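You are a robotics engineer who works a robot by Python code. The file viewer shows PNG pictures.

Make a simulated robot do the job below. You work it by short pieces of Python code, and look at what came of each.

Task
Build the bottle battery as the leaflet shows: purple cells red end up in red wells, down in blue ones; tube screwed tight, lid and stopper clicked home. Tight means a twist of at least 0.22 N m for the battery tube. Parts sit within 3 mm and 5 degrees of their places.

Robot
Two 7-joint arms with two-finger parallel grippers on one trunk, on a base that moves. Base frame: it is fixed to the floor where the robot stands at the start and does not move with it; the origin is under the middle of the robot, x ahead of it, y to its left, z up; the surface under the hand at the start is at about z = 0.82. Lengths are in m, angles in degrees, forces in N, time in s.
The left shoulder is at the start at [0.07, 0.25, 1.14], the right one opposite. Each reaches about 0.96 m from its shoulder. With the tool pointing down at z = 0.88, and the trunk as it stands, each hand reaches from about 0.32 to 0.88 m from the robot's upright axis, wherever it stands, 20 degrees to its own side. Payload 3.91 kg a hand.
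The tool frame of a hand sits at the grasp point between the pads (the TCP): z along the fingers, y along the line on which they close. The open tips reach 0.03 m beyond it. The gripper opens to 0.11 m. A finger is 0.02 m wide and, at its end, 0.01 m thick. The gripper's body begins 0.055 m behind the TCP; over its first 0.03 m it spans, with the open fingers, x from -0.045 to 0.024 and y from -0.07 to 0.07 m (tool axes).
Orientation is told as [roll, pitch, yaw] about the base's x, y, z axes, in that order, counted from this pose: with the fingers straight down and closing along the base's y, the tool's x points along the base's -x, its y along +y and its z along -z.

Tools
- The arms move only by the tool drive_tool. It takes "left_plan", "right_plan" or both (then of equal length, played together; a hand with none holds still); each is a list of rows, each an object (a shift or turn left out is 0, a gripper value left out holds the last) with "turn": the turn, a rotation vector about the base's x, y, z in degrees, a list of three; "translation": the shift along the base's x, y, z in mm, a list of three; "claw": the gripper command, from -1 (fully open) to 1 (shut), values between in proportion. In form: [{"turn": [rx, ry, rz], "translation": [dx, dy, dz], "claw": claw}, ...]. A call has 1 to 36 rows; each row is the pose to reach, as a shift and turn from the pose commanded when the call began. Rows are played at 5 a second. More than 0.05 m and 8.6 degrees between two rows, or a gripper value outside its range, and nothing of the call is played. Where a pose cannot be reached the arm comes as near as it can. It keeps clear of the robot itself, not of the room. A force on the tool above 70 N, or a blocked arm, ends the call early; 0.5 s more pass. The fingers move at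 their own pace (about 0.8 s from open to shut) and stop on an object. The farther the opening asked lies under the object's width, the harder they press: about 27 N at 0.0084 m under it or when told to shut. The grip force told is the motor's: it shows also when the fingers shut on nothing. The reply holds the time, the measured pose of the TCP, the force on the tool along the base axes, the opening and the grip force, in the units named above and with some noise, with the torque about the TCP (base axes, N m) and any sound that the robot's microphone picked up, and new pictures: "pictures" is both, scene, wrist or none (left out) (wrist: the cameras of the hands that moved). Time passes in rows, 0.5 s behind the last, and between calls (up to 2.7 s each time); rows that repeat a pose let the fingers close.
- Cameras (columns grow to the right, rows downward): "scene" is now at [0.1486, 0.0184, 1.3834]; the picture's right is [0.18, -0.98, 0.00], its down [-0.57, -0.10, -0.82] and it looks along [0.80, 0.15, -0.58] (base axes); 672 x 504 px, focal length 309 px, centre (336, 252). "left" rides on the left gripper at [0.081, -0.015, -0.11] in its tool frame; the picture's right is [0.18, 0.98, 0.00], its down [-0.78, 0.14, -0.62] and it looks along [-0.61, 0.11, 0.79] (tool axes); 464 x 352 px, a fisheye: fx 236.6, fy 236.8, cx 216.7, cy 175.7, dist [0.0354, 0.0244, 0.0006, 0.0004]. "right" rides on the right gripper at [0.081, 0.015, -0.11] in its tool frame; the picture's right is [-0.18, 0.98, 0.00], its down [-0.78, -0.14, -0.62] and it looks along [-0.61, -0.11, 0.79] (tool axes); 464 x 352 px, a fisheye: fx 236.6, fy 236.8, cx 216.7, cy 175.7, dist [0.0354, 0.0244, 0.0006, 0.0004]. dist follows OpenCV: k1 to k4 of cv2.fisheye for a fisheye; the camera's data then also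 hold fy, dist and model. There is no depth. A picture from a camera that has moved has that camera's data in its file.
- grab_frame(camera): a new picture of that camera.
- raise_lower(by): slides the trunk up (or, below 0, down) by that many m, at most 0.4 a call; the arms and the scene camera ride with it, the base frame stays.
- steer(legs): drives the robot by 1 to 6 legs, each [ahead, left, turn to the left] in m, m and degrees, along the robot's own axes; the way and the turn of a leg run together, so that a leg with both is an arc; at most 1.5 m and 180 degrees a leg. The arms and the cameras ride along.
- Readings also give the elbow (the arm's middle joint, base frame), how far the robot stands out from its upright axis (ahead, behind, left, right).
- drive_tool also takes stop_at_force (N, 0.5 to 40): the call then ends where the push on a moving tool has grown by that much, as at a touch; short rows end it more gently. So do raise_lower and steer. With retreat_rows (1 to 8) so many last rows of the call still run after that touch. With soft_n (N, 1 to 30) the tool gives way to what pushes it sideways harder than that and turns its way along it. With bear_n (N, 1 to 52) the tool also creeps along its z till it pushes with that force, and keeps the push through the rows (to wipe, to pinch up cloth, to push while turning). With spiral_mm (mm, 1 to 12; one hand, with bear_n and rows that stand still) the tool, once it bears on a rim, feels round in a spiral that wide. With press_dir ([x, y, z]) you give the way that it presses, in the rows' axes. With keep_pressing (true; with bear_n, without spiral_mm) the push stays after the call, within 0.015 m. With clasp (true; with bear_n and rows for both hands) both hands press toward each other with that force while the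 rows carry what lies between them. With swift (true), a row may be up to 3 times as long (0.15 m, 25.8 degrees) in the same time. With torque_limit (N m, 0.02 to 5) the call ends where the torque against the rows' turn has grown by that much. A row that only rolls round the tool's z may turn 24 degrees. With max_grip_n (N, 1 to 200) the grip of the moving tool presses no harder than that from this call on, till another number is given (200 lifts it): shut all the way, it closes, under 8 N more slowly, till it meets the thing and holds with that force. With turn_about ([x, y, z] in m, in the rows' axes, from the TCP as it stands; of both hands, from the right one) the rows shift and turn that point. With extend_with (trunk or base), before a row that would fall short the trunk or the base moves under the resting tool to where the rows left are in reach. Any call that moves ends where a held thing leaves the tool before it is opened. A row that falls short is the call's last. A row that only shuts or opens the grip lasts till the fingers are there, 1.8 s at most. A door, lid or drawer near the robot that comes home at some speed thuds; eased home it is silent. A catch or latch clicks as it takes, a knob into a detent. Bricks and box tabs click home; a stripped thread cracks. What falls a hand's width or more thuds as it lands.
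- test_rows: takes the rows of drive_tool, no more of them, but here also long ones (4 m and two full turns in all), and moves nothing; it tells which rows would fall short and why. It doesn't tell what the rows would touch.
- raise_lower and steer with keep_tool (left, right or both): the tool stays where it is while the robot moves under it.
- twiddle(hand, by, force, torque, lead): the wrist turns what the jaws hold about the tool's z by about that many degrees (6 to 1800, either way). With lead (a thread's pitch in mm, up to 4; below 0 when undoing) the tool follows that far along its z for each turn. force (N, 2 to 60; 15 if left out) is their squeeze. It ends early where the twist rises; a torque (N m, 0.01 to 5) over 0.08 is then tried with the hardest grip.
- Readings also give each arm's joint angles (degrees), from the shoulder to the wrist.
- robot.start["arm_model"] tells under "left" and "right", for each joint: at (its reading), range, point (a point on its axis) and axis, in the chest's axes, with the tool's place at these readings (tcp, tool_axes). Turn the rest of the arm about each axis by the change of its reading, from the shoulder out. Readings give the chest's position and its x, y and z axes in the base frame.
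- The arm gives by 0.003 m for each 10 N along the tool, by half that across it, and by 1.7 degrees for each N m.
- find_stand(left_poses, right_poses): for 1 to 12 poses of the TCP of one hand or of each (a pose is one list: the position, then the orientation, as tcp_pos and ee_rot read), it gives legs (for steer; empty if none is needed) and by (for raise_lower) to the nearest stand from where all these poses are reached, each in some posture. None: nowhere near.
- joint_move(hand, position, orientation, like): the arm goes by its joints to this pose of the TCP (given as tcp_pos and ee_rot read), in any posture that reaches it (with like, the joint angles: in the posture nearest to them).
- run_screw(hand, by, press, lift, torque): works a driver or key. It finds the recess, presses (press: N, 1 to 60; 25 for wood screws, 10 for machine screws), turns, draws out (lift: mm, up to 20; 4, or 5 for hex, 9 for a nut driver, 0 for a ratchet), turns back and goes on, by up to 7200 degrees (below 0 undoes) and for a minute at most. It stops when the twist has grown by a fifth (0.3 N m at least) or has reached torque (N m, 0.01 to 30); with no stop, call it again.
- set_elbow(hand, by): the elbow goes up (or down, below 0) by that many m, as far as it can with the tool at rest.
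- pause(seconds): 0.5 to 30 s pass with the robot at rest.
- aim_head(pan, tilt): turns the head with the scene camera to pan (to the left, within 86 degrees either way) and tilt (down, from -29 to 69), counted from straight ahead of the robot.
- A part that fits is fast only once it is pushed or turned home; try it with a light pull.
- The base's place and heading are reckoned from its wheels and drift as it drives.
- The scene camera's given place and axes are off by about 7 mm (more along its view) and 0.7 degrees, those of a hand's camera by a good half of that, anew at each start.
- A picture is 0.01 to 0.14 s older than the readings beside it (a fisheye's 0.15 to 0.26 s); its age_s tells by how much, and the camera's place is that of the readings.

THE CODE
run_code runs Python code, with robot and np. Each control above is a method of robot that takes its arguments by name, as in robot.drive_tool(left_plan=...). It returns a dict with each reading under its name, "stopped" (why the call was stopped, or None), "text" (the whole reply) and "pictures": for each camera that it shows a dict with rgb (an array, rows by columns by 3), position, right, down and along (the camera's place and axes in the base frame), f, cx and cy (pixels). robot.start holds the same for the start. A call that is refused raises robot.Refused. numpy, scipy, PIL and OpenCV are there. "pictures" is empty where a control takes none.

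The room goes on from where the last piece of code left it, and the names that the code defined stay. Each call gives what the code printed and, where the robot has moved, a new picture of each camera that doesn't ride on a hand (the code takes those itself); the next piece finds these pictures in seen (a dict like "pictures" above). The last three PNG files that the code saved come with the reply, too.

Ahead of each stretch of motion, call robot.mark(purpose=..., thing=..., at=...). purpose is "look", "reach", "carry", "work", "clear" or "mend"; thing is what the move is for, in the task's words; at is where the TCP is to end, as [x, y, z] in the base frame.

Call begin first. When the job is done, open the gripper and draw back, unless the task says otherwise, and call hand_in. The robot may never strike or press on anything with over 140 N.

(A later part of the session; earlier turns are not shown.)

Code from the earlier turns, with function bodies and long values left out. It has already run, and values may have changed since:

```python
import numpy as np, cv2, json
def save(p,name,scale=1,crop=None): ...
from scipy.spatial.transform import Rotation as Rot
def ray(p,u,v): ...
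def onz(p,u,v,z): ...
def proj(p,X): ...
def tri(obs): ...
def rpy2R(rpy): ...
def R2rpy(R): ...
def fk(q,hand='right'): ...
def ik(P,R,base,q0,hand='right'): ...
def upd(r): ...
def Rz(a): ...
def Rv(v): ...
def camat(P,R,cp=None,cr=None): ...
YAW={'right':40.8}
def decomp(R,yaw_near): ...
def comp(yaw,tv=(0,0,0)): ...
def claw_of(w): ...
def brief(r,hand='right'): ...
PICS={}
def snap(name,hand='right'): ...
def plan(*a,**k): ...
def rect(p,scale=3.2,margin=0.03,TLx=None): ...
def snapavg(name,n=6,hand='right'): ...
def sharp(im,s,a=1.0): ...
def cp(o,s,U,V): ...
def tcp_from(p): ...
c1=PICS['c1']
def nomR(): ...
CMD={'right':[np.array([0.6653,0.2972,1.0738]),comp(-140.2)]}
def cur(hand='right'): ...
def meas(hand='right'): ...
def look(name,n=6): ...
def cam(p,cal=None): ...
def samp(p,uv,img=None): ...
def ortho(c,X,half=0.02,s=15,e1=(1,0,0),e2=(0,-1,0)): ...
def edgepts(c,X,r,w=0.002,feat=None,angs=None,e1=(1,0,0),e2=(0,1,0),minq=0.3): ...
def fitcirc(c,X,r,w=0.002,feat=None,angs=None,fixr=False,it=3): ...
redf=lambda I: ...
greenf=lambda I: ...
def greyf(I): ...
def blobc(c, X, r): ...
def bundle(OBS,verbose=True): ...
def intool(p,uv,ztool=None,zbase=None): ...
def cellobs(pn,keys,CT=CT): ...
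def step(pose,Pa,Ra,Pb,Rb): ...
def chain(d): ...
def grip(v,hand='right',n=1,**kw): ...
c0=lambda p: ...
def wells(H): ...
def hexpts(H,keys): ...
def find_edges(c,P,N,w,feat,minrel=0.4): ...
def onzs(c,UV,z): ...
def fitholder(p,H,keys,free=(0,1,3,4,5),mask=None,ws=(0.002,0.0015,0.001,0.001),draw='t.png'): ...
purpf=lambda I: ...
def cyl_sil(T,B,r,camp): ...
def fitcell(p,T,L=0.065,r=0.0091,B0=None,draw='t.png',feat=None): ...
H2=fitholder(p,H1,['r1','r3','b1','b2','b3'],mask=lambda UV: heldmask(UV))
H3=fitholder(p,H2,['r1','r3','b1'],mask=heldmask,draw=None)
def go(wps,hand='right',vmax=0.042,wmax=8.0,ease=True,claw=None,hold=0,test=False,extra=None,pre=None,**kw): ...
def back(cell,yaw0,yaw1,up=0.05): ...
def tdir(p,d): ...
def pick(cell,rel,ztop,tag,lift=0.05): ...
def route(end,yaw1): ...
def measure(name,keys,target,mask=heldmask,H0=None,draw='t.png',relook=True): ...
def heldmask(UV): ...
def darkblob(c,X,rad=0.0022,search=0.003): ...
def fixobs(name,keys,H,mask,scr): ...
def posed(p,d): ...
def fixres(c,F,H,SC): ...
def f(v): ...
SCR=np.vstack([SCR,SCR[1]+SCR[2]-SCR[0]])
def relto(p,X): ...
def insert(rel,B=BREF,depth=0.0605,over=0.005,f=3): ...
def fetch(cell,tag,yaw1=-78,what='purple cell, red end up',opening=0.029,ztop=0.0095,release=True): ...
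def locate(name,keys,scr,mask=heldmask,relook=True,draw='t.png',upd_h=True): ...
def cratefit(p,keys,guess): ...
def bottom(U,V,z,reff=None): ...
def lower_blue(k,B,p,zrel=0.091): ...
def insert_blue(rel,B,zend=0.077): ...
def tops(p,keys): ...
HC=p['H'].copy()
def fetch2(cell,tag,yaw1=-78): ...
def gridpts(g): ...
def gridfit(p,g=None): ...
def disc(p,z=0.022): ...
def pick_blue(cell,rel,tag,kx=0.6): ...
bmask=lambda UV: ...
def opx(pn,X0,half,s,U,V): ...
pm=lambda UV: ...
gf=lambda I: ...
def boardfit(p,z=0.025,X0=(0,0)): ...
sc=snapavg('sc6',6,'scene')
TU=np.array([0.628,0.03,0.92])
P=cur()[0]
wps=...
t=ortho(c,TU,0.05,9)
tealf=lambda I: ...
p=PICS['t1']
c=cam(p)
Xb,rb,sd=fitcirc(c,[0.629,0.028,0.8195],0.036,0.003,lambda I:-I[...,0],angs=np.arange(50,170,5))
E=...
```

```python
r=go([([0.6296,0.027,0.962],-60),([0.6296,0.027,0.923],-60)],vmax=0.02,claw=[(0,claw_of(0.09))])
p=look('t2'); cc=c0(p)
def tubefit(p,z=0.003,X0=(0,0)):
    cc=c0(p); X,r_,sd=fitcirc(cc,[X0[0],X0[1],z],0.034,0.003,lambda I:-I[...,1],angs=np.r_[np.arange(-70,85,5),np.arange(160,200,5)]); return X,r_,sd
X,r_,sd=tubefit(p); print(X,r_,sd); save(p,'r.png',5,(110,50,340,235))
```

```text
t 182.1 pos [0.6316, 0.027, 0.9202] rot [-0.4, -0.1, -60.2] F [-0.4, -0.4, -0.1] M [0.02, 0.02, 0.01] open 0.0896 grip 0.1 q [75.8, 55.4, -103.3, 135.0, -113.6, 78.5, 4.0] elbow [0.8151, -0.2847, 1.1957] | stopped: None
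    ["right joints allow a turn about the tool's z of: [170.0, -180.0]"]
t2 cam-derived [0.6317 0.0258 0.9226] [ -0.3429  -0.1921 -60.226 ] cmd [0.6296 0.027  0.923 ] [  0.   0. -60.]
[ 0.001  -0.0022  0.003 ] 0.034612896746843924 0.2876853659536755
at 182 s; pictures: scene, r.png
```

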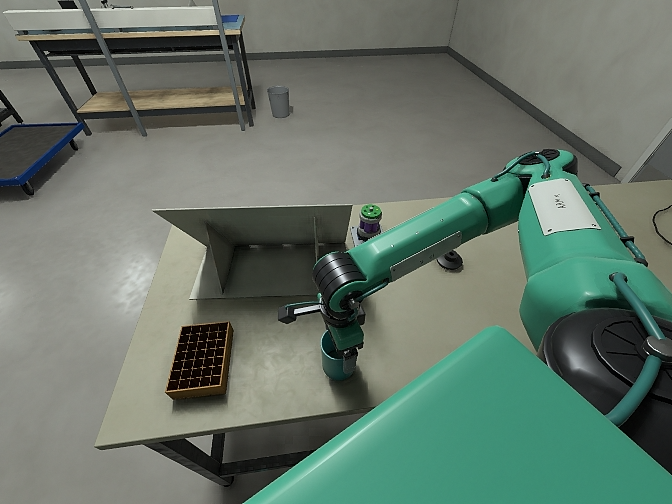

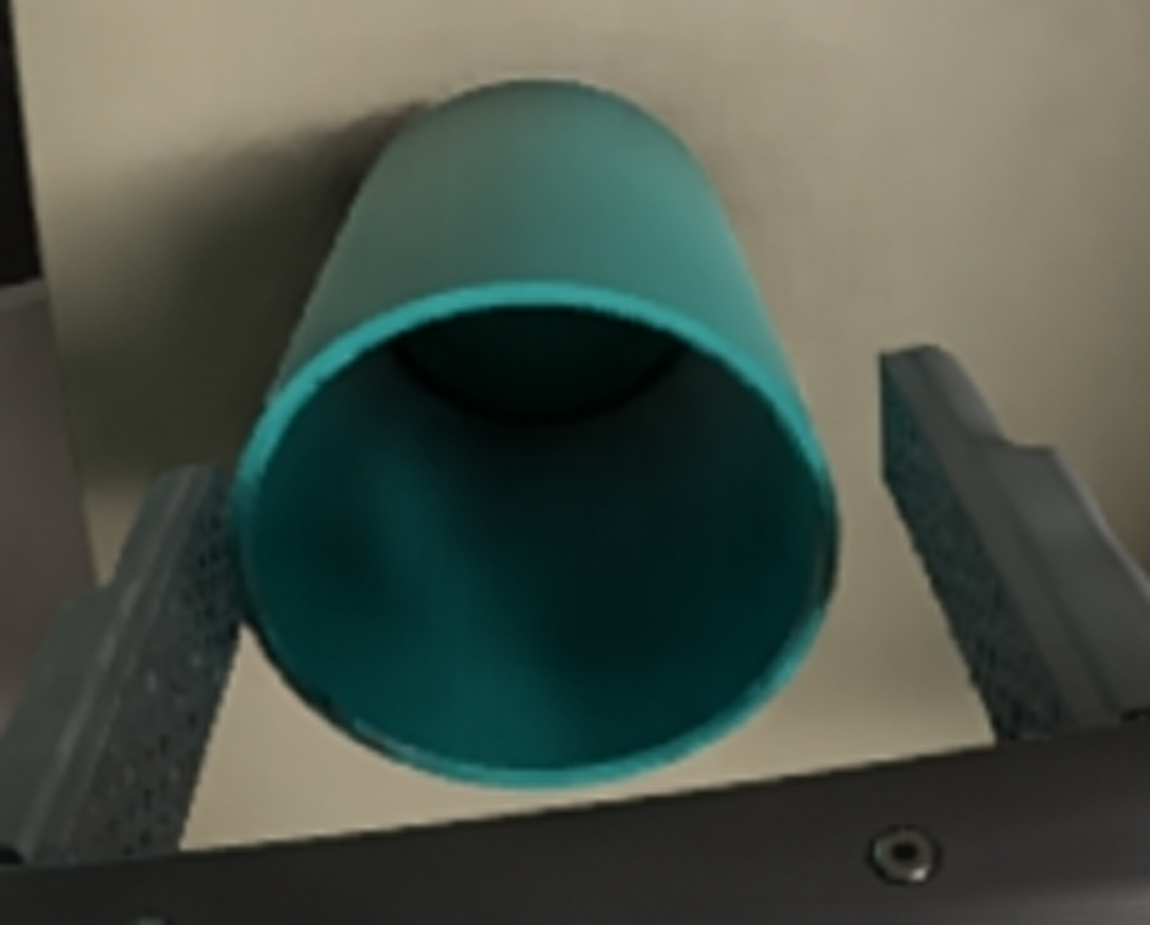

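```python
def tubeall(p,zt=0.002,X0=(0,0),RO=0.036):
    cc=c0(p); X,r_,sd=fitcirc(cc,[X0[0],X0[1],zt],RO,0.002,lambda I:I[...,1]-I[...,0],angs=np.r_[np.arange(-66,-48,3),np.arange(70,95,3),np.arange(130,235,5)])
    k=RO/r_; Xt=cc['position']+(X-cc['position'])*k
    Xb,rb,sdb=fitcirc(cc,[Xt[0],Xt[1],Xt[2]+0.0995],RO,0.003,lambda I:-I[...,0],angs=np.arange(-45,70,5),fixr=True)
    print('top',Xt,round(r_*1000,2),round(sd,2),'bottom',Xb,round(sdb,2)); return Xt,Xb
Xt,Xb=tubeall(p,X0=(0.0015,-0.002))
d=(Xt+Xb)[:2]/2
P=cur()[0]+tdir(None,d*0.9)
r=go([(P,-60,[0.3,0.12,0])],hold=1)
p=look('t3'); Xt,Xb=tubeall(p)
```

```text
top [ 0.0022 -0.0024  0.0032] 35.61 0.22 bottom [ 0.0026 -0.0018  0.1027] 0.1
t 182.6 pos [0.6268, 0.0266, 0.9206] rot [-0.3, 0.3, -60.2] F [0.4, 0.8, -0.7] M [0.0, 0.02, 0.01] open 0.0896 grip 0.1 q [75.5, 55.3, -103.2, 135.4, -114.0, 78.3, 4.6] elbow [0.8171, -0.2807, 1.1928] | stopped: None
    ["right joints allow a turn about the tool's z of: [170.0, -190.0]"]
t3 cam-derived [0.6276 0.0281 0.9218] [ -0.3478   0.2536 -60.1893] cmd [0.6269 0.0279 0.923 ] [  0.0461   0.3198 -59.9999]
top [ 0.0013 -0.0016  0.0024] 35.88 0.18 bottom [ 0.0017 -0.001   0.1019] 0.58
at 183 s; pictures: scene
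```

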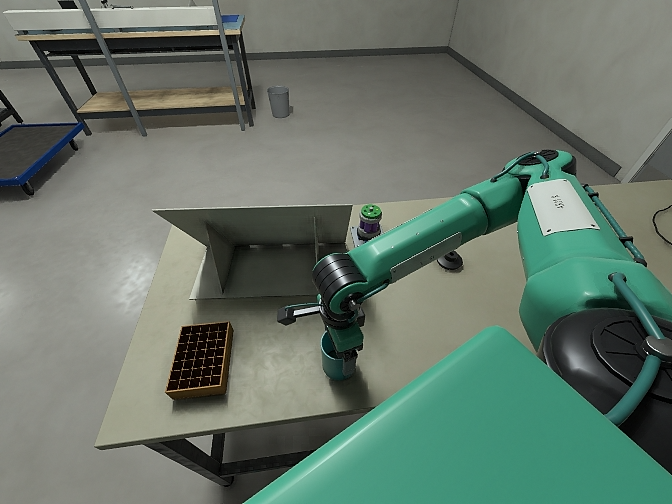

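```python
P=cur()[0]+tdir(None,[0.0014,-0.0008]); P[2]=0.923
r=go([(P,-60,[0.26,-0.25,0])],extra=[{'claw':1.0}])
p=look('t4'); Xt,Xb=tubeall(p); save(p,'r.png',5,(110,50,340,235))
```

```text
t 183.9 pos [0.6265, 0.0308, 0.9224] rot [0.0, 0.2, -60.2] F [0.0, -0.7, 0.9] M [0.0, 0.04, 0.0] open 0.0722 grip 26.9 q [75.5, 54.9, -103.2, 135.6, -114.4, 78.7, 5.1] elbow [0.8162, -0.2832, 1.1904] | stopped: None
    ["right joints allow a turn about the tool's z of: [170.0, -190.0]"]
t4 cam-derived [0.6273 0.0283 0.9225] [  0.1437   0.1504 -60.1634] cmd [0.6255 0.0287 0.923 ] [  0.3465   0.1002 -59.9997]
top [-0.0011  0.      0.0024] 35.86 0.16 bottom [-0.0013 -0.0003  0.1019] 0.29
at 184 s; pictures: scene, r.png
```

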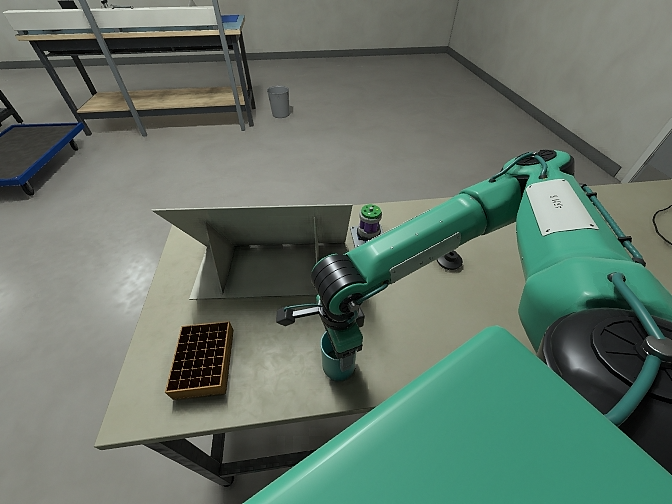

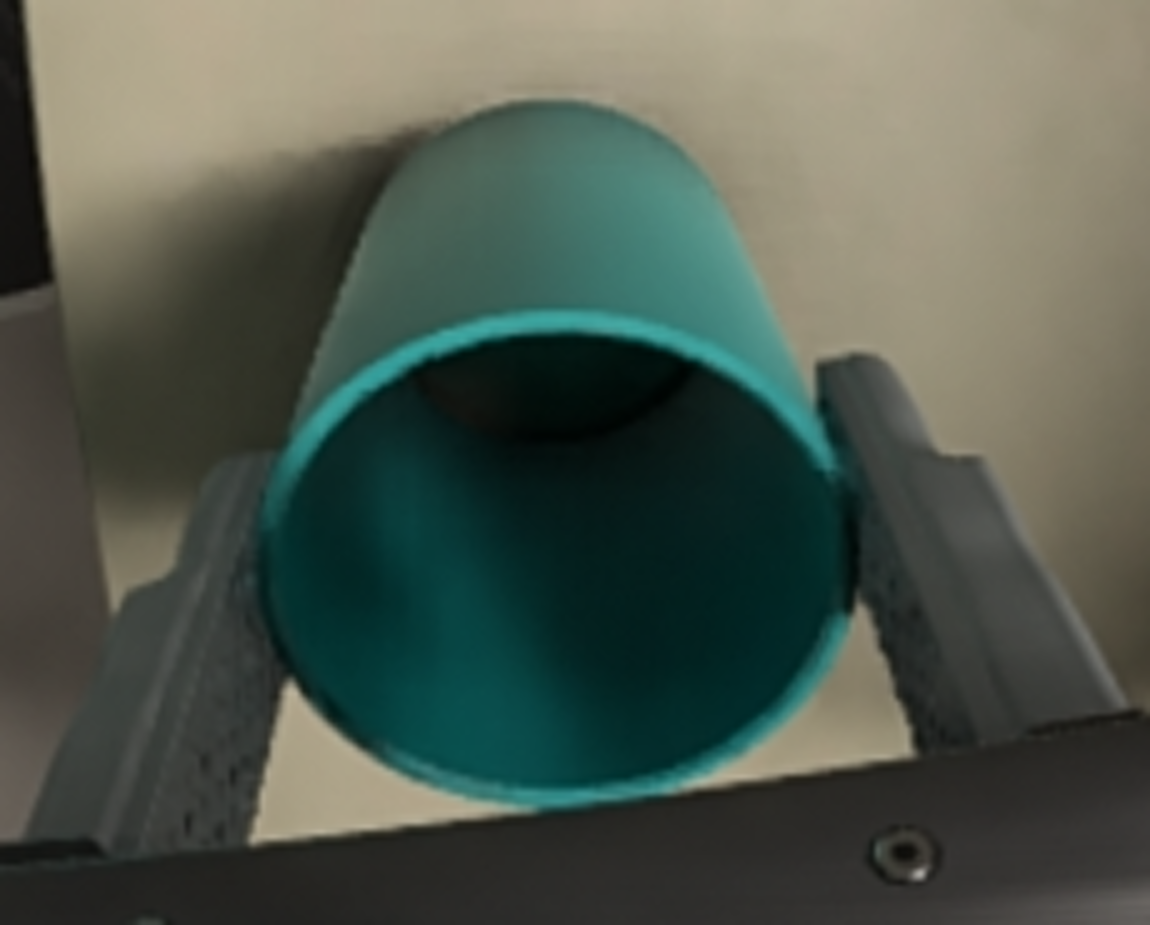

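```python
BT=np.array([-0.0017,-0.0002]); yawT=20.0; BIAS=np.array([0.0008,-0.0011,0]); HC[:2]=[1.0427,-0.0076]
T=np.r_[HC[:2],0]-comp(yawT)@np.r_[BT,0]+BIAS
P=cur()[0]
wps=[(P+[0.002,-0.002,0.035],-58),([0.70,-0.02,1.03],-40),([0.86,-0.08,1.07],-10),([T[0]-0.035,T[1]-0.018,1.075],15),([T[0],T[1],1.062],yawT),([T[0],T[1],1.046],yawT)]
G=go(wps,test=True,vmax=0.035)
robot.mark(purpose='carry',thing='tube',at=[float(T[0]),float(T[1]),0.957])
r=go(wps,vmax=0.035,hold=1)
p=look('t5'); save(p,'r.png',6,(120,15,320,185)); print(proj(cam(p),SCR)); Xt,Xb=tubeall(p,X0=(-0.001,0))
```

```text
18 every row is in reach
t 188.7 pos [1.0415, -0.0082, 1.0459] rot [-0.4, 0.2, 19.9] F [-0.5, 0.6, -2.2] M [-0.01, 0.03, -0.02] open 0.0722 grip 27.3 q [90.3, 59.4, -93.3, 74.7, -89.3, 87.2, -143.7] elbow [0.8161, -0.3063, 1.2546] | stopped: None
    ["right joints allow a turn about the tool's z of: [310.0, -20.0]"]
t5 cam-derived [ 1.0438 -0.0091  1.0474] [-0.3572  0.1542 19.744 ] cmd [ 1.0418 -0.0091  1.046 ] [ 0.  0. 20.]
[[252.4631 100.835 ]
 [195.4198 106.6375]
 [248.897   42.7627]
 [185.9096  49.8803]]
top [-0.0019 -0.0004  0.0031] 35.65 0.41 bottom [0.0006 0.0023 0.1026] 1.05
at 189 s; pictures: scene, r.png
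```

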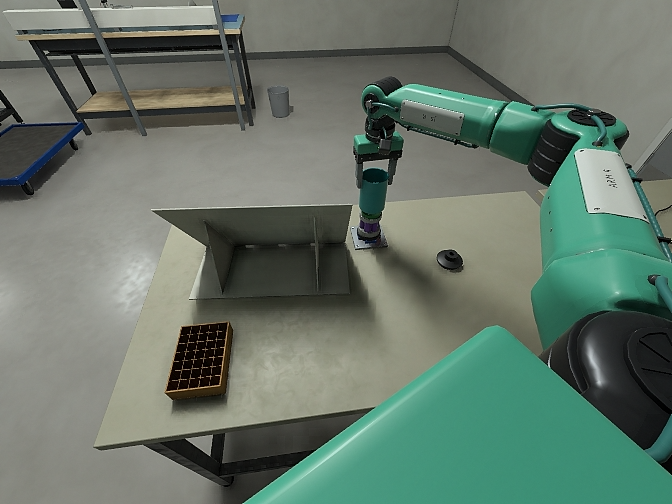

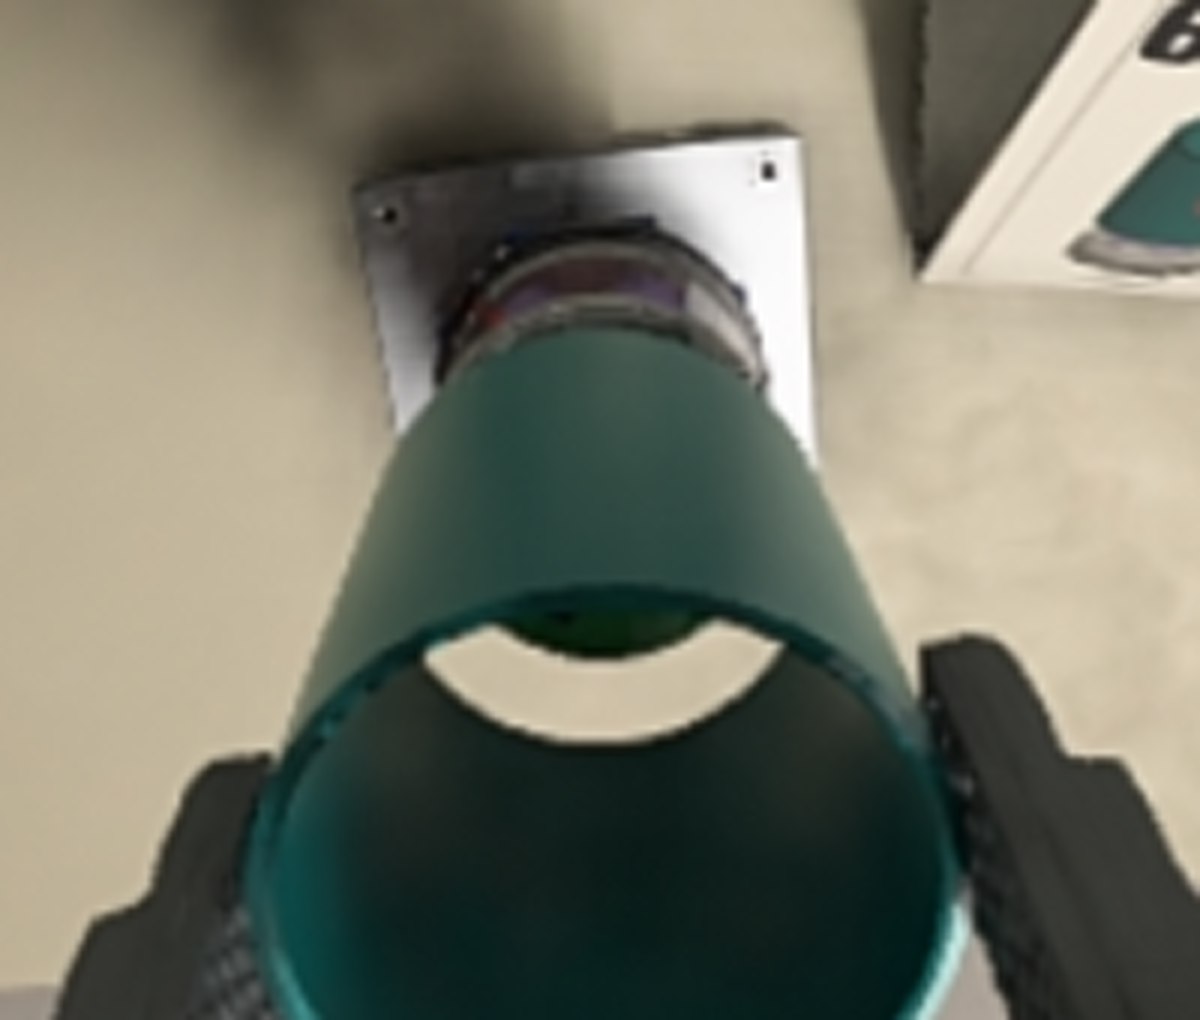

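```python
def tubecheck(name,scr,relook=True,board=True):
    p=locate(name,[],scr,relook=relook,draw=None); cc=c0(p)
    print('stack at plate level',relto(p,np.r_[HC[:2],0.918]),'at neck',relto(p,np.r_[HC[:2],0.865]))
    Ei=edgepts(cc,[-0.0017,-0.0002,0.1035],0.0343,0.003,greenf,angs=np.arange(150,230,6))
    if board:
        zb=relto(p,np.r_[HC[:2],0.9265]); X,r_,sd=fitcirc(cc,zb,0.028,0.003,lambda I:-I[...,0],angs=np.arange(150,232,4),fixr=True); print('board',X,sd)
    X,r_,sd=fitcirc(cc,[-0.0017,-0.0002,0.1035],0.0343,0.003,lambda I:I[...,0],angs=np.arange(140,240,4),fixr=True); print('inner bottom',X,sd)
    return p
p=tubecheck('t5',[2,3],relook=False)
cc=c0(PICS['t4']); print(fitcirc(cc,[-0.0017,-0.0002,0.1035],0.0364,0.003,lambda I:-I[...,0],angs=np.arange(-45,70,5),fixr=True))
```

```text
located [ 1.0428 -0.0076  1.0468] [-0.3252  0.1434 19.7128] d [-0.93  1.5  -0.56  0.59  0.01 -0.55  0.    0.    0.  ] n 0 mad 0.19 screws px [ 0.02  0.04 -0.01 -0.04]
stack at plate level [-0.0002  0.0008  0.1288] at neck [-0.0003  0.0011  0.1818]
board [-0.0011  0.0006  0.1203] 0.15741008580456756
inner bottom [-0.0022 -0.0004  0.1035] 0.1565821703392614
(array([-0.002 , -0.0004,  0.1035]), np.float64(0.036400020219986666), 0.4948736066243145)
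at 189 s; pictures: none, as the robot has not moved
```

```python
TV=[0.3,-0.03,0]
P=cur()[0]+[-0.0017,-0.0001,0]
r=go([(P+[0,0,-0.004],yawT,TV),(P+[0,0,-0.0205],yawT,TV)],vmax=0.005,ease=False,stop_at_force=3)
p=tubecheck('t6',[2,3]); save(p,'r.png',6,(120,15,320,185))
```

```text
t 190.2 pos [1.0396, -0.0086, 1.0235] rot [0.2, 0.1, 19.8] F [-0.3, 0.2, -1.9] M [0.0, -0.01, -0.01] open 0.0722 grip 27.2 q [88.3, 59.6, -94.1, 74.9, -89.2, 84.2, -143.7] elbow [0.8159, -0.3066, 1.2536] | stopped: None
    ["right joints allow a turn about the tool's z of: [310.0, -20.0]"]
t6 cam-derived [ 1.0407 -0.0094  1.0244] [ 0.171   0.1722 19.7666] cmd [ 1.0401 -0.0092  1.0255] [ 0.2716 -0.1308 19.9997]
located [ 1.0398 -0.0078  1.0251] [ 0.1974  0.1782 19.7964] d [-0.9   1.63  0.65  0.4   0.26  0.52  0.    0.    0.  ] n 0 mad 0.22 screws px [ 0.02 -0.06  0.01  0.05]
stack at plate level [-0.0031 -0.0012  0.107 ] at neck [-0.0033 -0.0014  0.16  ]
board [-0.0037 -0.0009  0.0985] 0.20394238981125046
inner bottom [-0.0023 -0.0005  0.1035] 0.1888513370870065
at 190 s; pictures: scene, r.png
```

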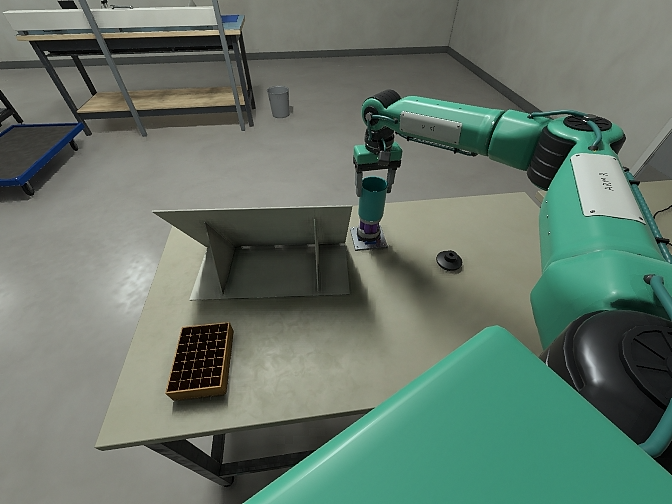

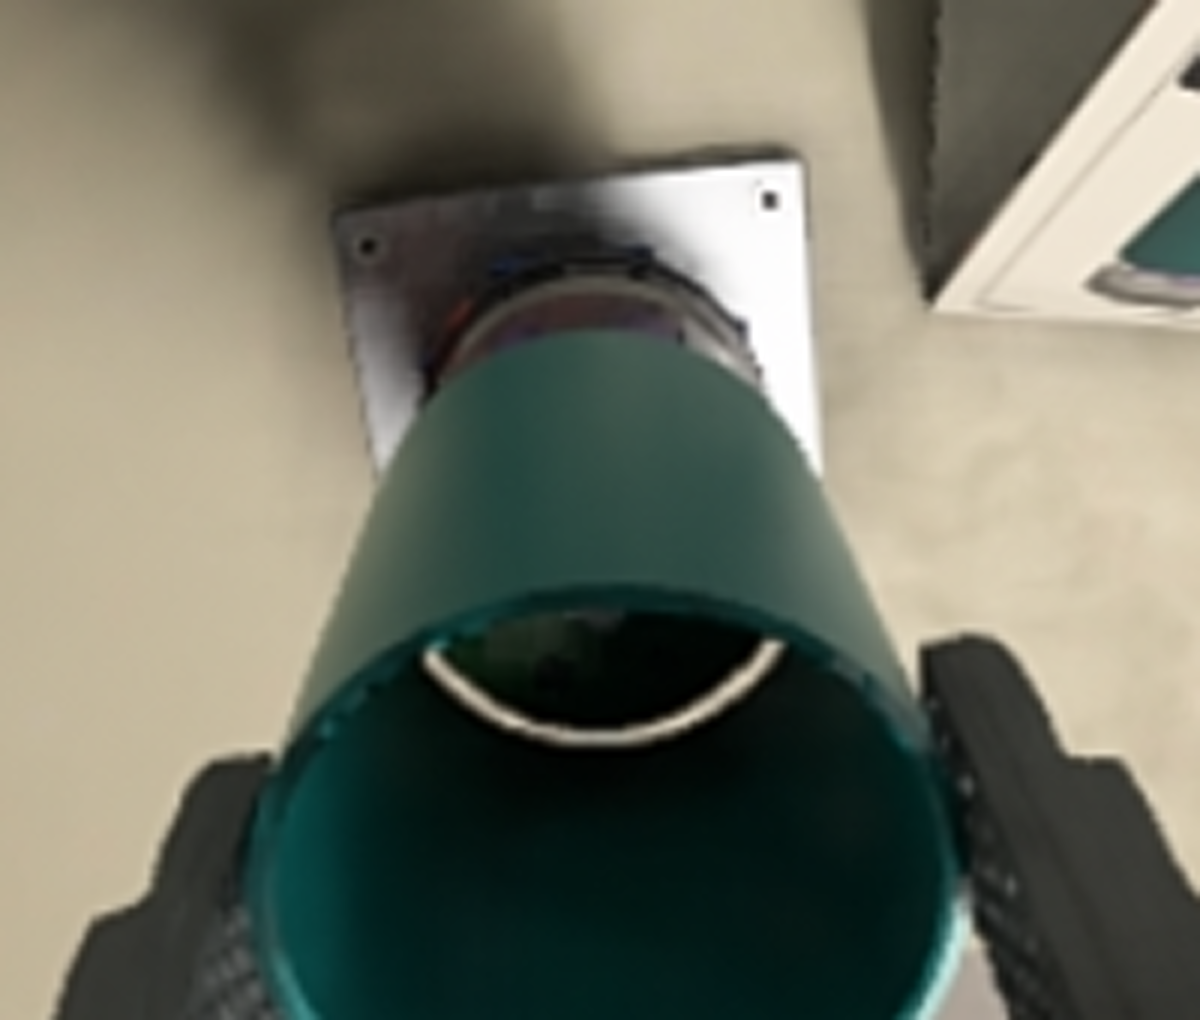

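```python
P=cur()[0]+[0.0012,-0.0002,0]
r=go([(P+[0,0,-0.0015],yawT,TV),(P+[0,0,-0.012],yawT,TV),(P+[0,0,-0.052],yawT,TV)],vmax=0.004,ease=False,stop_at_force=3)
p=locate('t7',[],[2,3],draw=None); print('neck',relto(p,np.r_[HC[:2],0.865])); save(p,'r.png',6,(120,15,320,185))
```

```text
t 193.5 pos [1.0409, -0.0092, 0.9706] rot [0.2, 0.1, 19.8] F [0.0, -0.3, -0.7] M [0.02, 0.01, -0.01] open 0.0722 grip 27.0 q [83.4, 58.3, -94.6, 72.7, -90.1, 79.0, -144.4] elbow [0.8177, -0.2989, 1.2324] | stopped: None
    ["right joints allow a turn about the tool's z of: [310.0, -20.0]"]
t7 cam-derived [ 1.0443 -0.009   0.9722] [ 0.2605  0.093  19.8035] cmd [ 1.0413 -0.0094  0.9735] [ 0.2716 -0.1308 19.9997]
located [ 1.0416 -0.0078  0.9713] [ 0.2885  0.0967 19.7804] d [-2.62  1.19 -0.88  0.44  0.23 -0.4   0.    0.    0.  ] n 0 mad 0.2 screws px [-0.03  0.02  0.04 -0.03]
neck [-0.0012 -0.0007  0.1063]
at 194 s; pictures: scene, r.png
```

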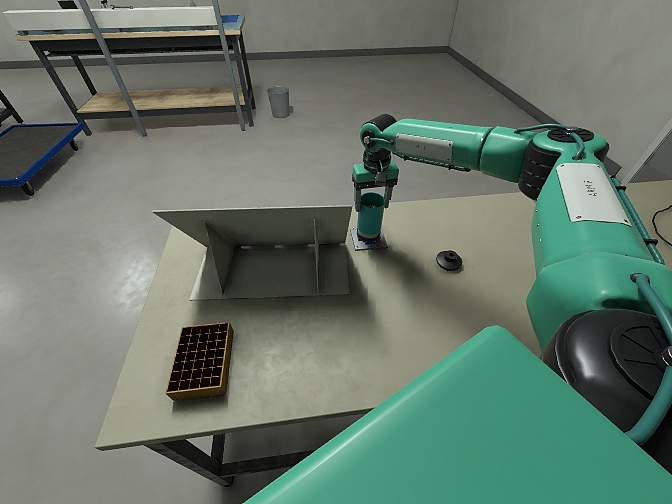

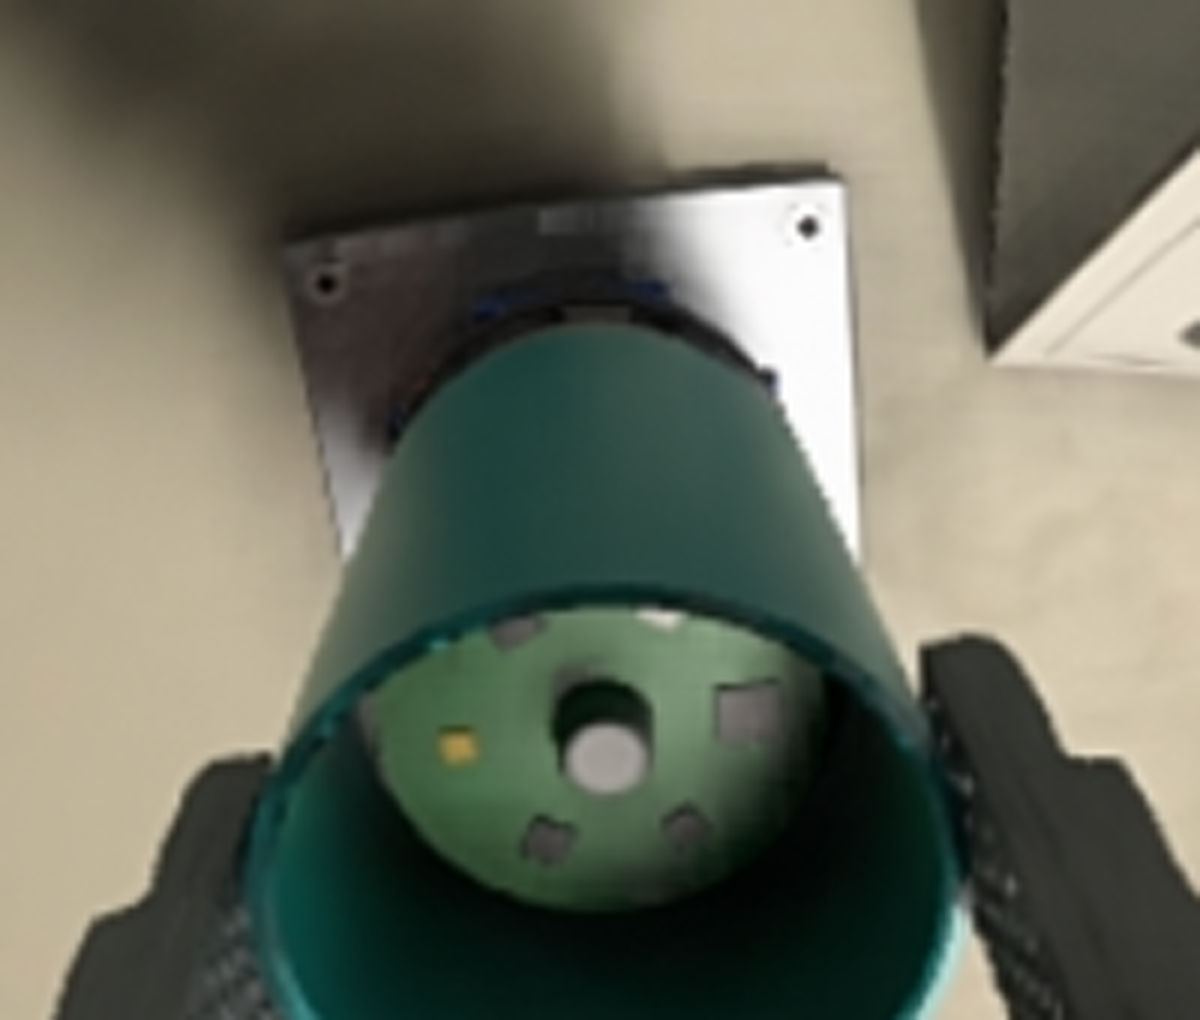

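```python
P=cur()[0]+[-0.0003,-0.0003,0]
r=go([(P+[0,0,-0.001],yawT,TV),(P+[0,0,-0.022],yawT,TV)],vmax=0.003,ease=False,stop_at_force=4)
p=locate('t8',[],[2,3],draw=None); print('neck',relto(p,np.r_[HC[:2],0.865])); save(p,'r.png',6,(120,15,320,185))
sc=snapavg('sc7',6,'scene'); save(sc,'s.png',12,(340,180,400,260))
```

```text
t 195.5 pos [1.042, -0.0096, 0.9584] rot [0.2, 0.3, 19.9] F [1.1, -0.2, -2.1] M [-0.06, 0.0, 0.0] open 0.0722 grip 26.8 q [82.2, 58.1, -94.6, 72.4, -90.4, 77.9, -144.4] elbow [0.8141, -0.2957, 1.2295] | stopped: stopped in row 8 (right hand): the force on the tool changed by as much as was asked; the commanded pose now lies on the row's line, as far along as the tool got
    ["right joints allow a turn about the tool's z of: [310.0, -20.0]", "stopped in row 8 (right hand): the force on the tool changed by as much as was asked; the commanded pose now lies on the row's line, as far along as the tool got"]
t8 cam-derived [ 1.0428 -0.0101  0.9587] [ 0.1323  0.1722 19.7808] cmd [ 1.041  -0.0097  0.9586] [ 0.2716 -0.1308 19.9997]
located [ 1.0403 -0.0082  0.9584] [ 0.147   0.1821 19.8371] d [-2.48  1.85 -0.36  0.18  0.25  0.98  0.    0.    0.  ] n 0 mad 0.3 screws px [-0.   -0.08  0.02  0.07]
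neck [-0.0028 -0.0005  0.0934]
at 196 s; pictures: scene, r.png, s.png
```

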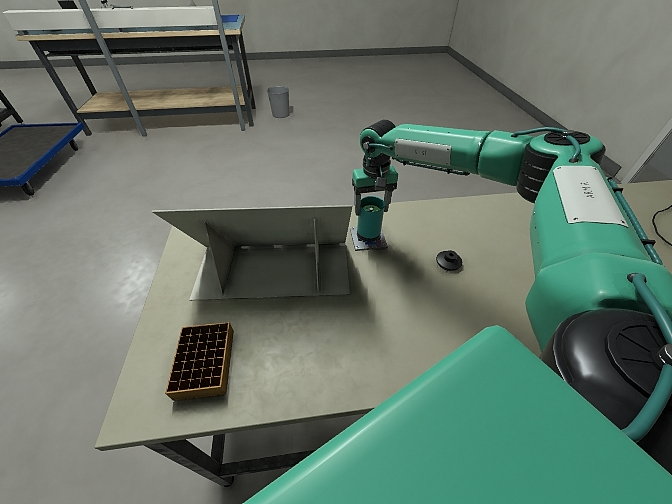

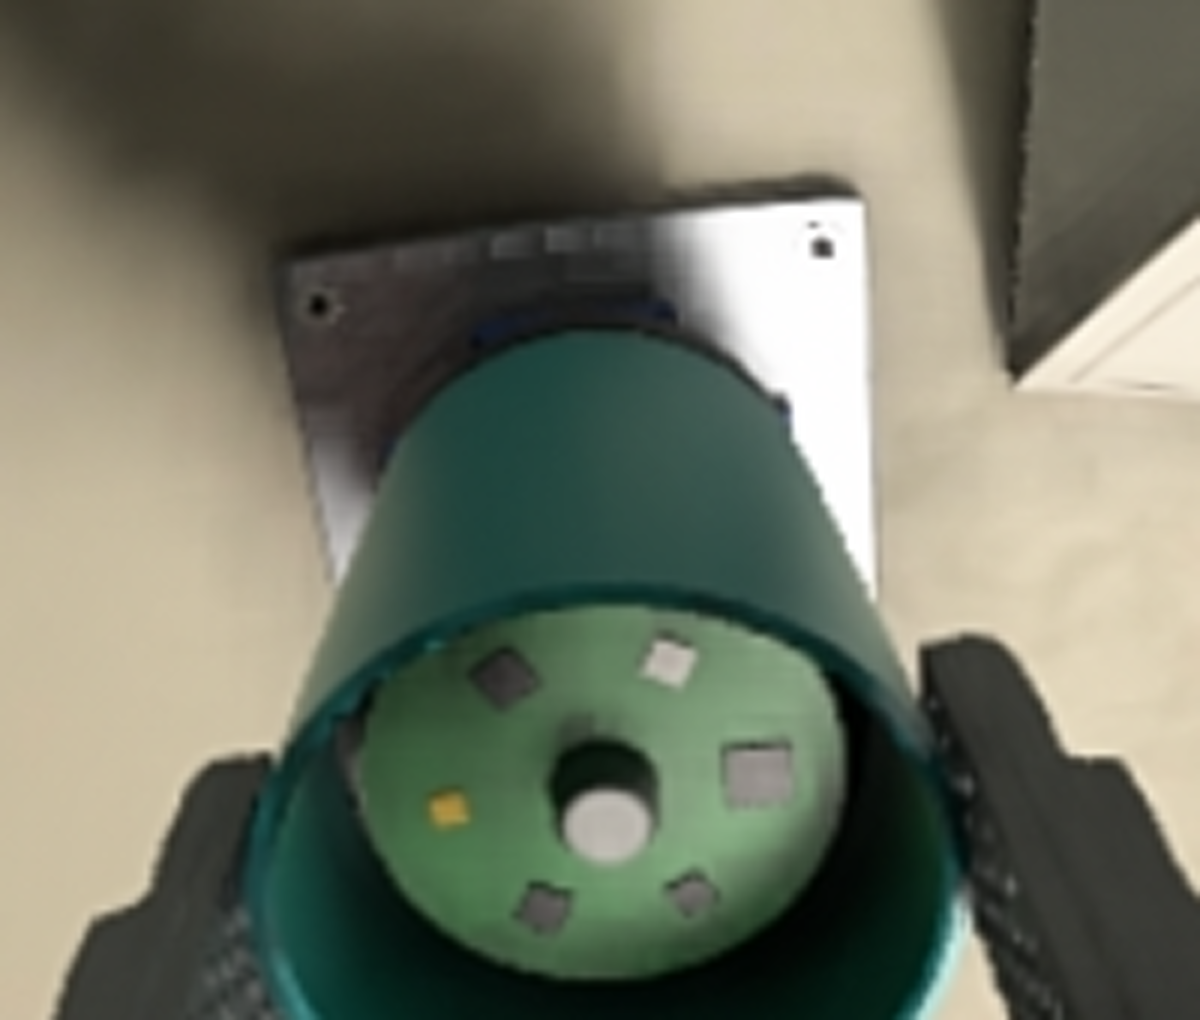

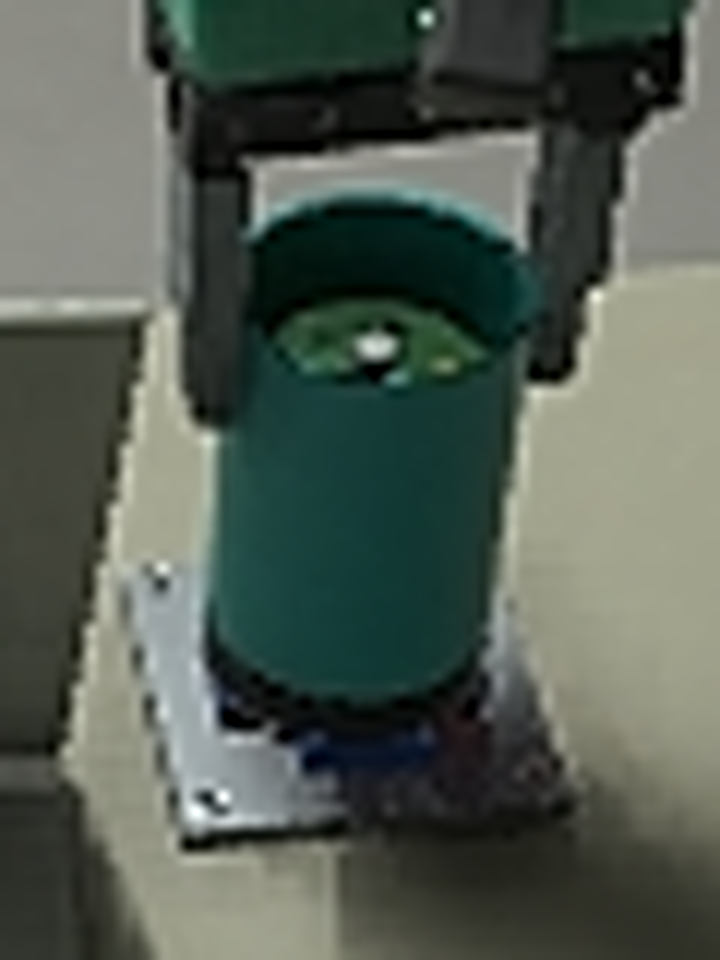

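```python
BT=np.array([-0.0021,-0.0004,0])
AX=cur()[0]+cur()[1]@np.array([-0.0025,-0.0004,0])
def screw(deg,step,**kw):
    P0,Rc=cur(); y0=YAW['right']; n=int(np.ceil(deg/step)); rows=[]; ys=y0-np.linspace(deg/n,deg,n)
    for y in ys:
        R=comp(y,TV); P=np.r_[(AX-R@BT)[:2],P0[2]]
        v=np.degrees(Rot.from_matrix(R@Rc.T).as_rotvec()); a=np.linalg.norm(v)
        if y0-y>150 and v[2]>0: v=v/a*(a-360)
        rows.append({'translation':[float(x) for x in (P-P0)*1000],'turn':[float(x) for x in v]})
    if kw.pop('test',False): print(robot.test_rows(right_plan=rows)['text']); return
    r=upd(robot.drive_tool(right_plan=rows,**kw)); brief(r)
    Pm,Rm=meas(); ym=decomp(Rm,y0-deg/2)[0]
    if r['stopped'] is None: y=ys[-1]
    else: y=ym
    YAW['right']=y; R=comp(y,TV)
    CMD['right']=[np.r_[(AX-R@BT)[:2],Pm[2]],R]; print('yaw',y,'measured',ym); return r
screw(280,8,test=True)
robot.mark(purpose='work',thing='tube',at=[float(AX[0]),float(AX[1]),0.954])
r=screw(216,8,bear_n=4,torque_limit=0.12,max_grip_n=15)
p=look('t9'); save(p,'r.png',6,(120,15,320,185)); print(proj(cam(p),SCR))
```

```text
every row is in reach
t 201.4 pos [1.0462, -0.0092, 0.9567] rot [-0.2, 0.1, 163.6] F [1.6, 0.7, 2.6] M [-0.11, 0.02, 0.03] open 0.0725 grip 16.2 q [77.6, 57.8, -87.5, 71.4, -93.8, 80.0, 71.1] elbow [0.8174, -0.2992, 1.2147] | stopped: None
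    ["right joints allow a turn about the tool's z of: [100.0, -240.0]"]
yaw -196.0 measured -196.39982546685326
t9 cam-derived [ 1.0475 -0.0081  0.9585] [ -0.238    0.0373 163.5211] cmd [ 1.0454 -0.0102  0.9567] [ -0.2966  -0.0539 164.0001]
[[165.0793  98.025 ]
 [223.3785  42.2467]
 [218.4215 146.8272]
 [275.6145 102.2963]]
at 201 s; pictures: scene, r.png
```

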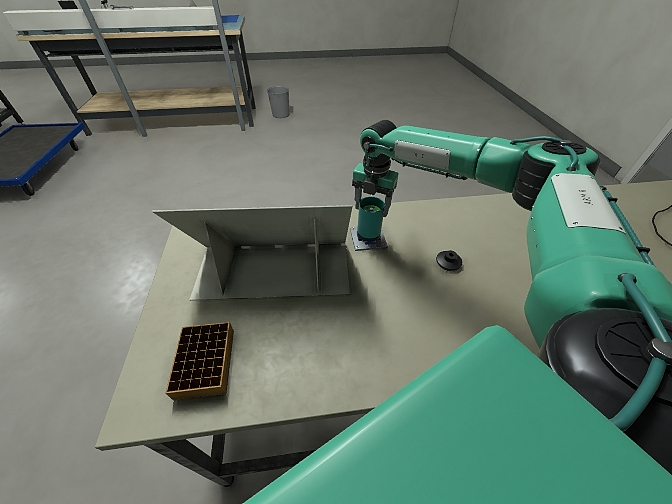

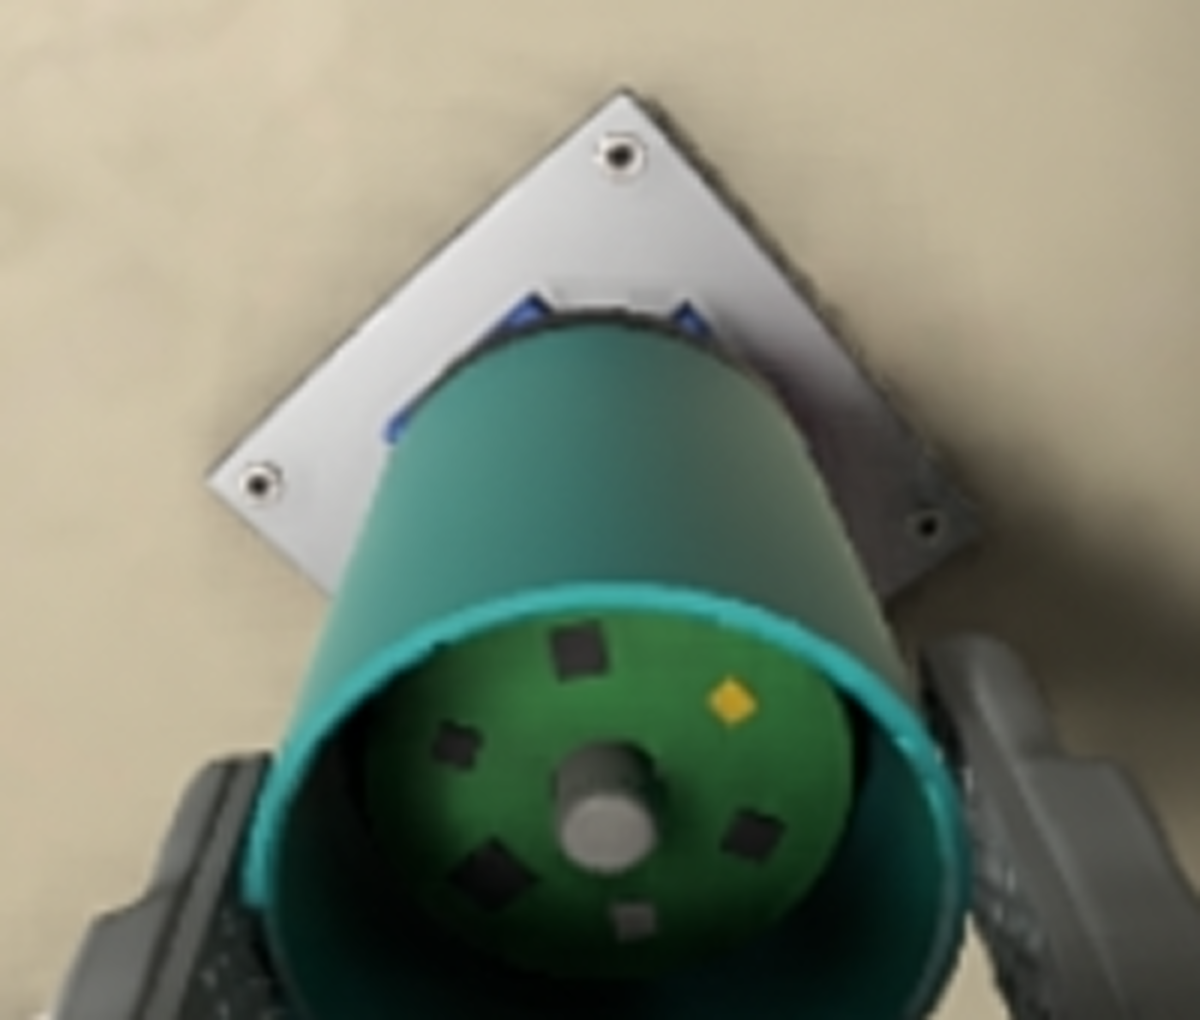

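```python
p=locate('t9',[],[0,1,3],relook=False,draw=None); print('neck',relto(p,np.r_[HC[:2],0.865]))
r=screw(88,5.5,bear_n=4,torque_limit=0.12)
p=look('t10'); save(p,'r.png',6,(120,15,320,185)); print(proj(cam(p),SCR))
```

```text
located [ 1.0449 -0.009   0.9567] [ -0.263    0.0228 164.9003] d [-2.6  -0.9  -1.84  0.49  0.13 24.07  0.    0.    0.  ] n 0 mad 0.38 screws px [ 0.09  0.18 -0.03 -0.05 -0.03 -0.06]
neck [-0.0025 -0.0004  0.0917]
t 205.0 pos [1.0434, -0.0107, 0.9567] rot [-0.3, -0.3, 75.7] F [3.2, 0.1, 1.3] M [0.06, -0.1, 0.04] open 0.0725 grip 16.5 q [75.4, 58.2, -84.0, 72.4, -95.7, 81.1, 159.5] elbow [0.8131, -0.3022, 1.2048] | stopped: None
    ["right joints allow a turn about the tool's z of: [10.0, -330.0]"]
yaw -284.0 measured -284.3007854017521
t10 cam-derived [ 1.0436 -0.0106  0.9564] [-0.3767 -0.103  75.6842] cmd [ 1.0426 -0.0112  0.9567] [ 0.0435 -0.2983 75.9999]
[[216.9171 146.4326]
 [164.8476  95.3369]
 [276.3273 103.6991]
 [226.2766  41.2379]]
at 205 s; pictures: scene, r.png
```

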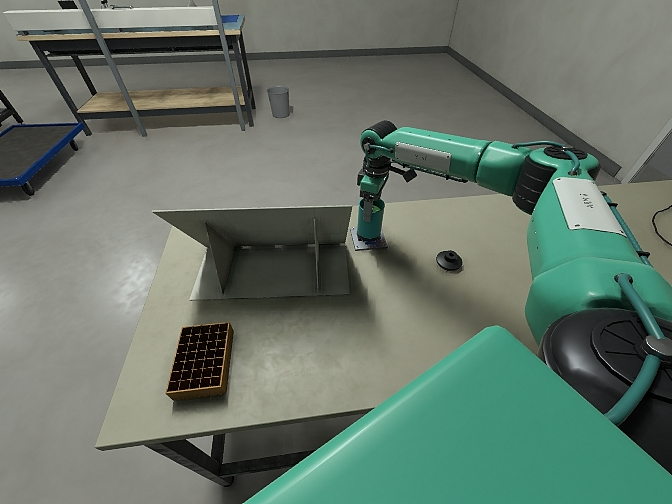

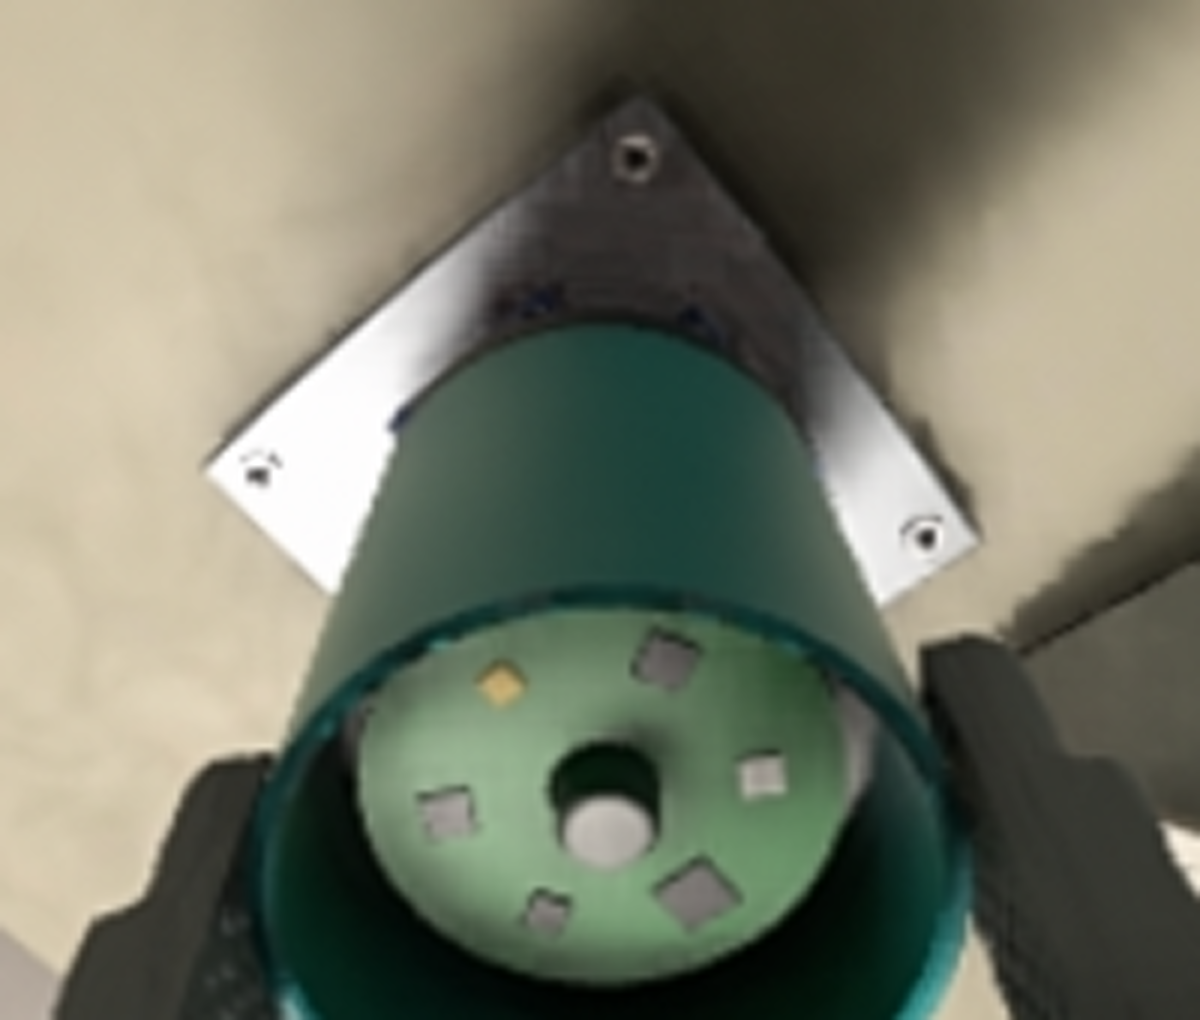

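```python
p=locate('t10',[],[1,2,3],relook=False,draw=None); print('neck',relto(p,np.r_[HC[:2],0.865])); cc=c0(p)
print(fitcirc(cc,[-0.002,0,0.0035],0.0343,0.003,lambda I:-I[...,1],angs=np.arange(-50,70,5),fixr=True))
AX=AX+[0.0004,0,0]
def rewind(deg,opening=0.085):
    P0,Rc=cur(); y0=YAW['right']; d=[float(x) for x in (np.r_[AX[:2],P0[2]]-P0)*1000]; ax=Rv(TV)@np.array([0,0,1.])
    n=int(np.ceil((deg-8)/23.5)); an=np.r_[8,np.linspace(8,deg,n+1)[1:]]
    rows=[{'claw':claw_of(opening)}]+[{'translation':d,'turn':[float(x) for x in ax*a]} for a in an]
    rows.append(dict(rows[-1]))
    r=upd(robot.drive_tool(right_plan=rows)); brief(r)
    assert r['stopped'] is None
    YAW['right']=y0+deg; CMD['right']=[np.r_[AX[:2],P0[2]],comp(y0+deg,TV)]; return r
r=rewind(300)
p=look('t11'); save(p,'r.png',5,(110,15,340,235)); cc=c0(p)
print(fitcirc(cc,[0,0,0.0035],0.0343,0.003,lambda I:-I[...,1],angs=np.arange(-50,70,5),fixr=True))
p=locate('t11',[],[2,3],relook=False,draw=None); print('neck',relto(p,np.r_[HC[:2],0.865]),'top',relto(p,np.r_[HC[:2],0.953]))
```

```text
located [ 1.0419 -0.0093  0.9566] [-0.3483 -0.1279 76.9312] d [-1.76  1.27  0.17  0.54  0.38 21.76  0.    0.    0.  ] n 0 mad 0.65 screws px [ 0.23  0.08  0.04  0.03 -0.21 -0.11]
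neck [-0.0017  0.0001  0.0916]
(array([0.    , 0.    , 0.0035]), np.float64(0.03430010029040631), 0.7563372067435932)
t 208.7 pos [1.0446, -0.008, 0.9563] rot [0.5, -0.1, 16.0] F [0.6, 1.4, -0.3] M [-0.02, -0.01, 0.03] open 0.0852 grip 0.0 q [77.9, 57.9, -87.9, 71.8, -93.4, 79.7, -141.1] elbow [0.8151, -0.2971, 1.2158] | stopped: None
    ["right joints allow a turn about the tool's z of: [310.0, -30.0]"]
t11 cam-derived [ 1.0459 -0.0086  0.956 ] [ 0.3373 -0.1194 15.9651] cmd [ 1.0439 -0.0092  0.9567] [ 0.2801 -0.1115 15.9997]
(array([0.0015, 0.0009, 0.0035]), np.float64(0.03430010750266556), 0.7932149568912609)
located [ 1.043  -0.0075  0.9552] [ 0.3801 -0.1105 15.2945] d [ -2.95   1.09  -0.75   0.68   0.35 -11.7    0.     0.     0.  ] n 0 mad 0.65 screws px [ 0.    0.19  0.   -0.33]
neck [ 0.0005 -0.0007  0.0902] top [ 0.0003 -0.0001  0.0022]
at 209 s; pictures: scene, r.png
```

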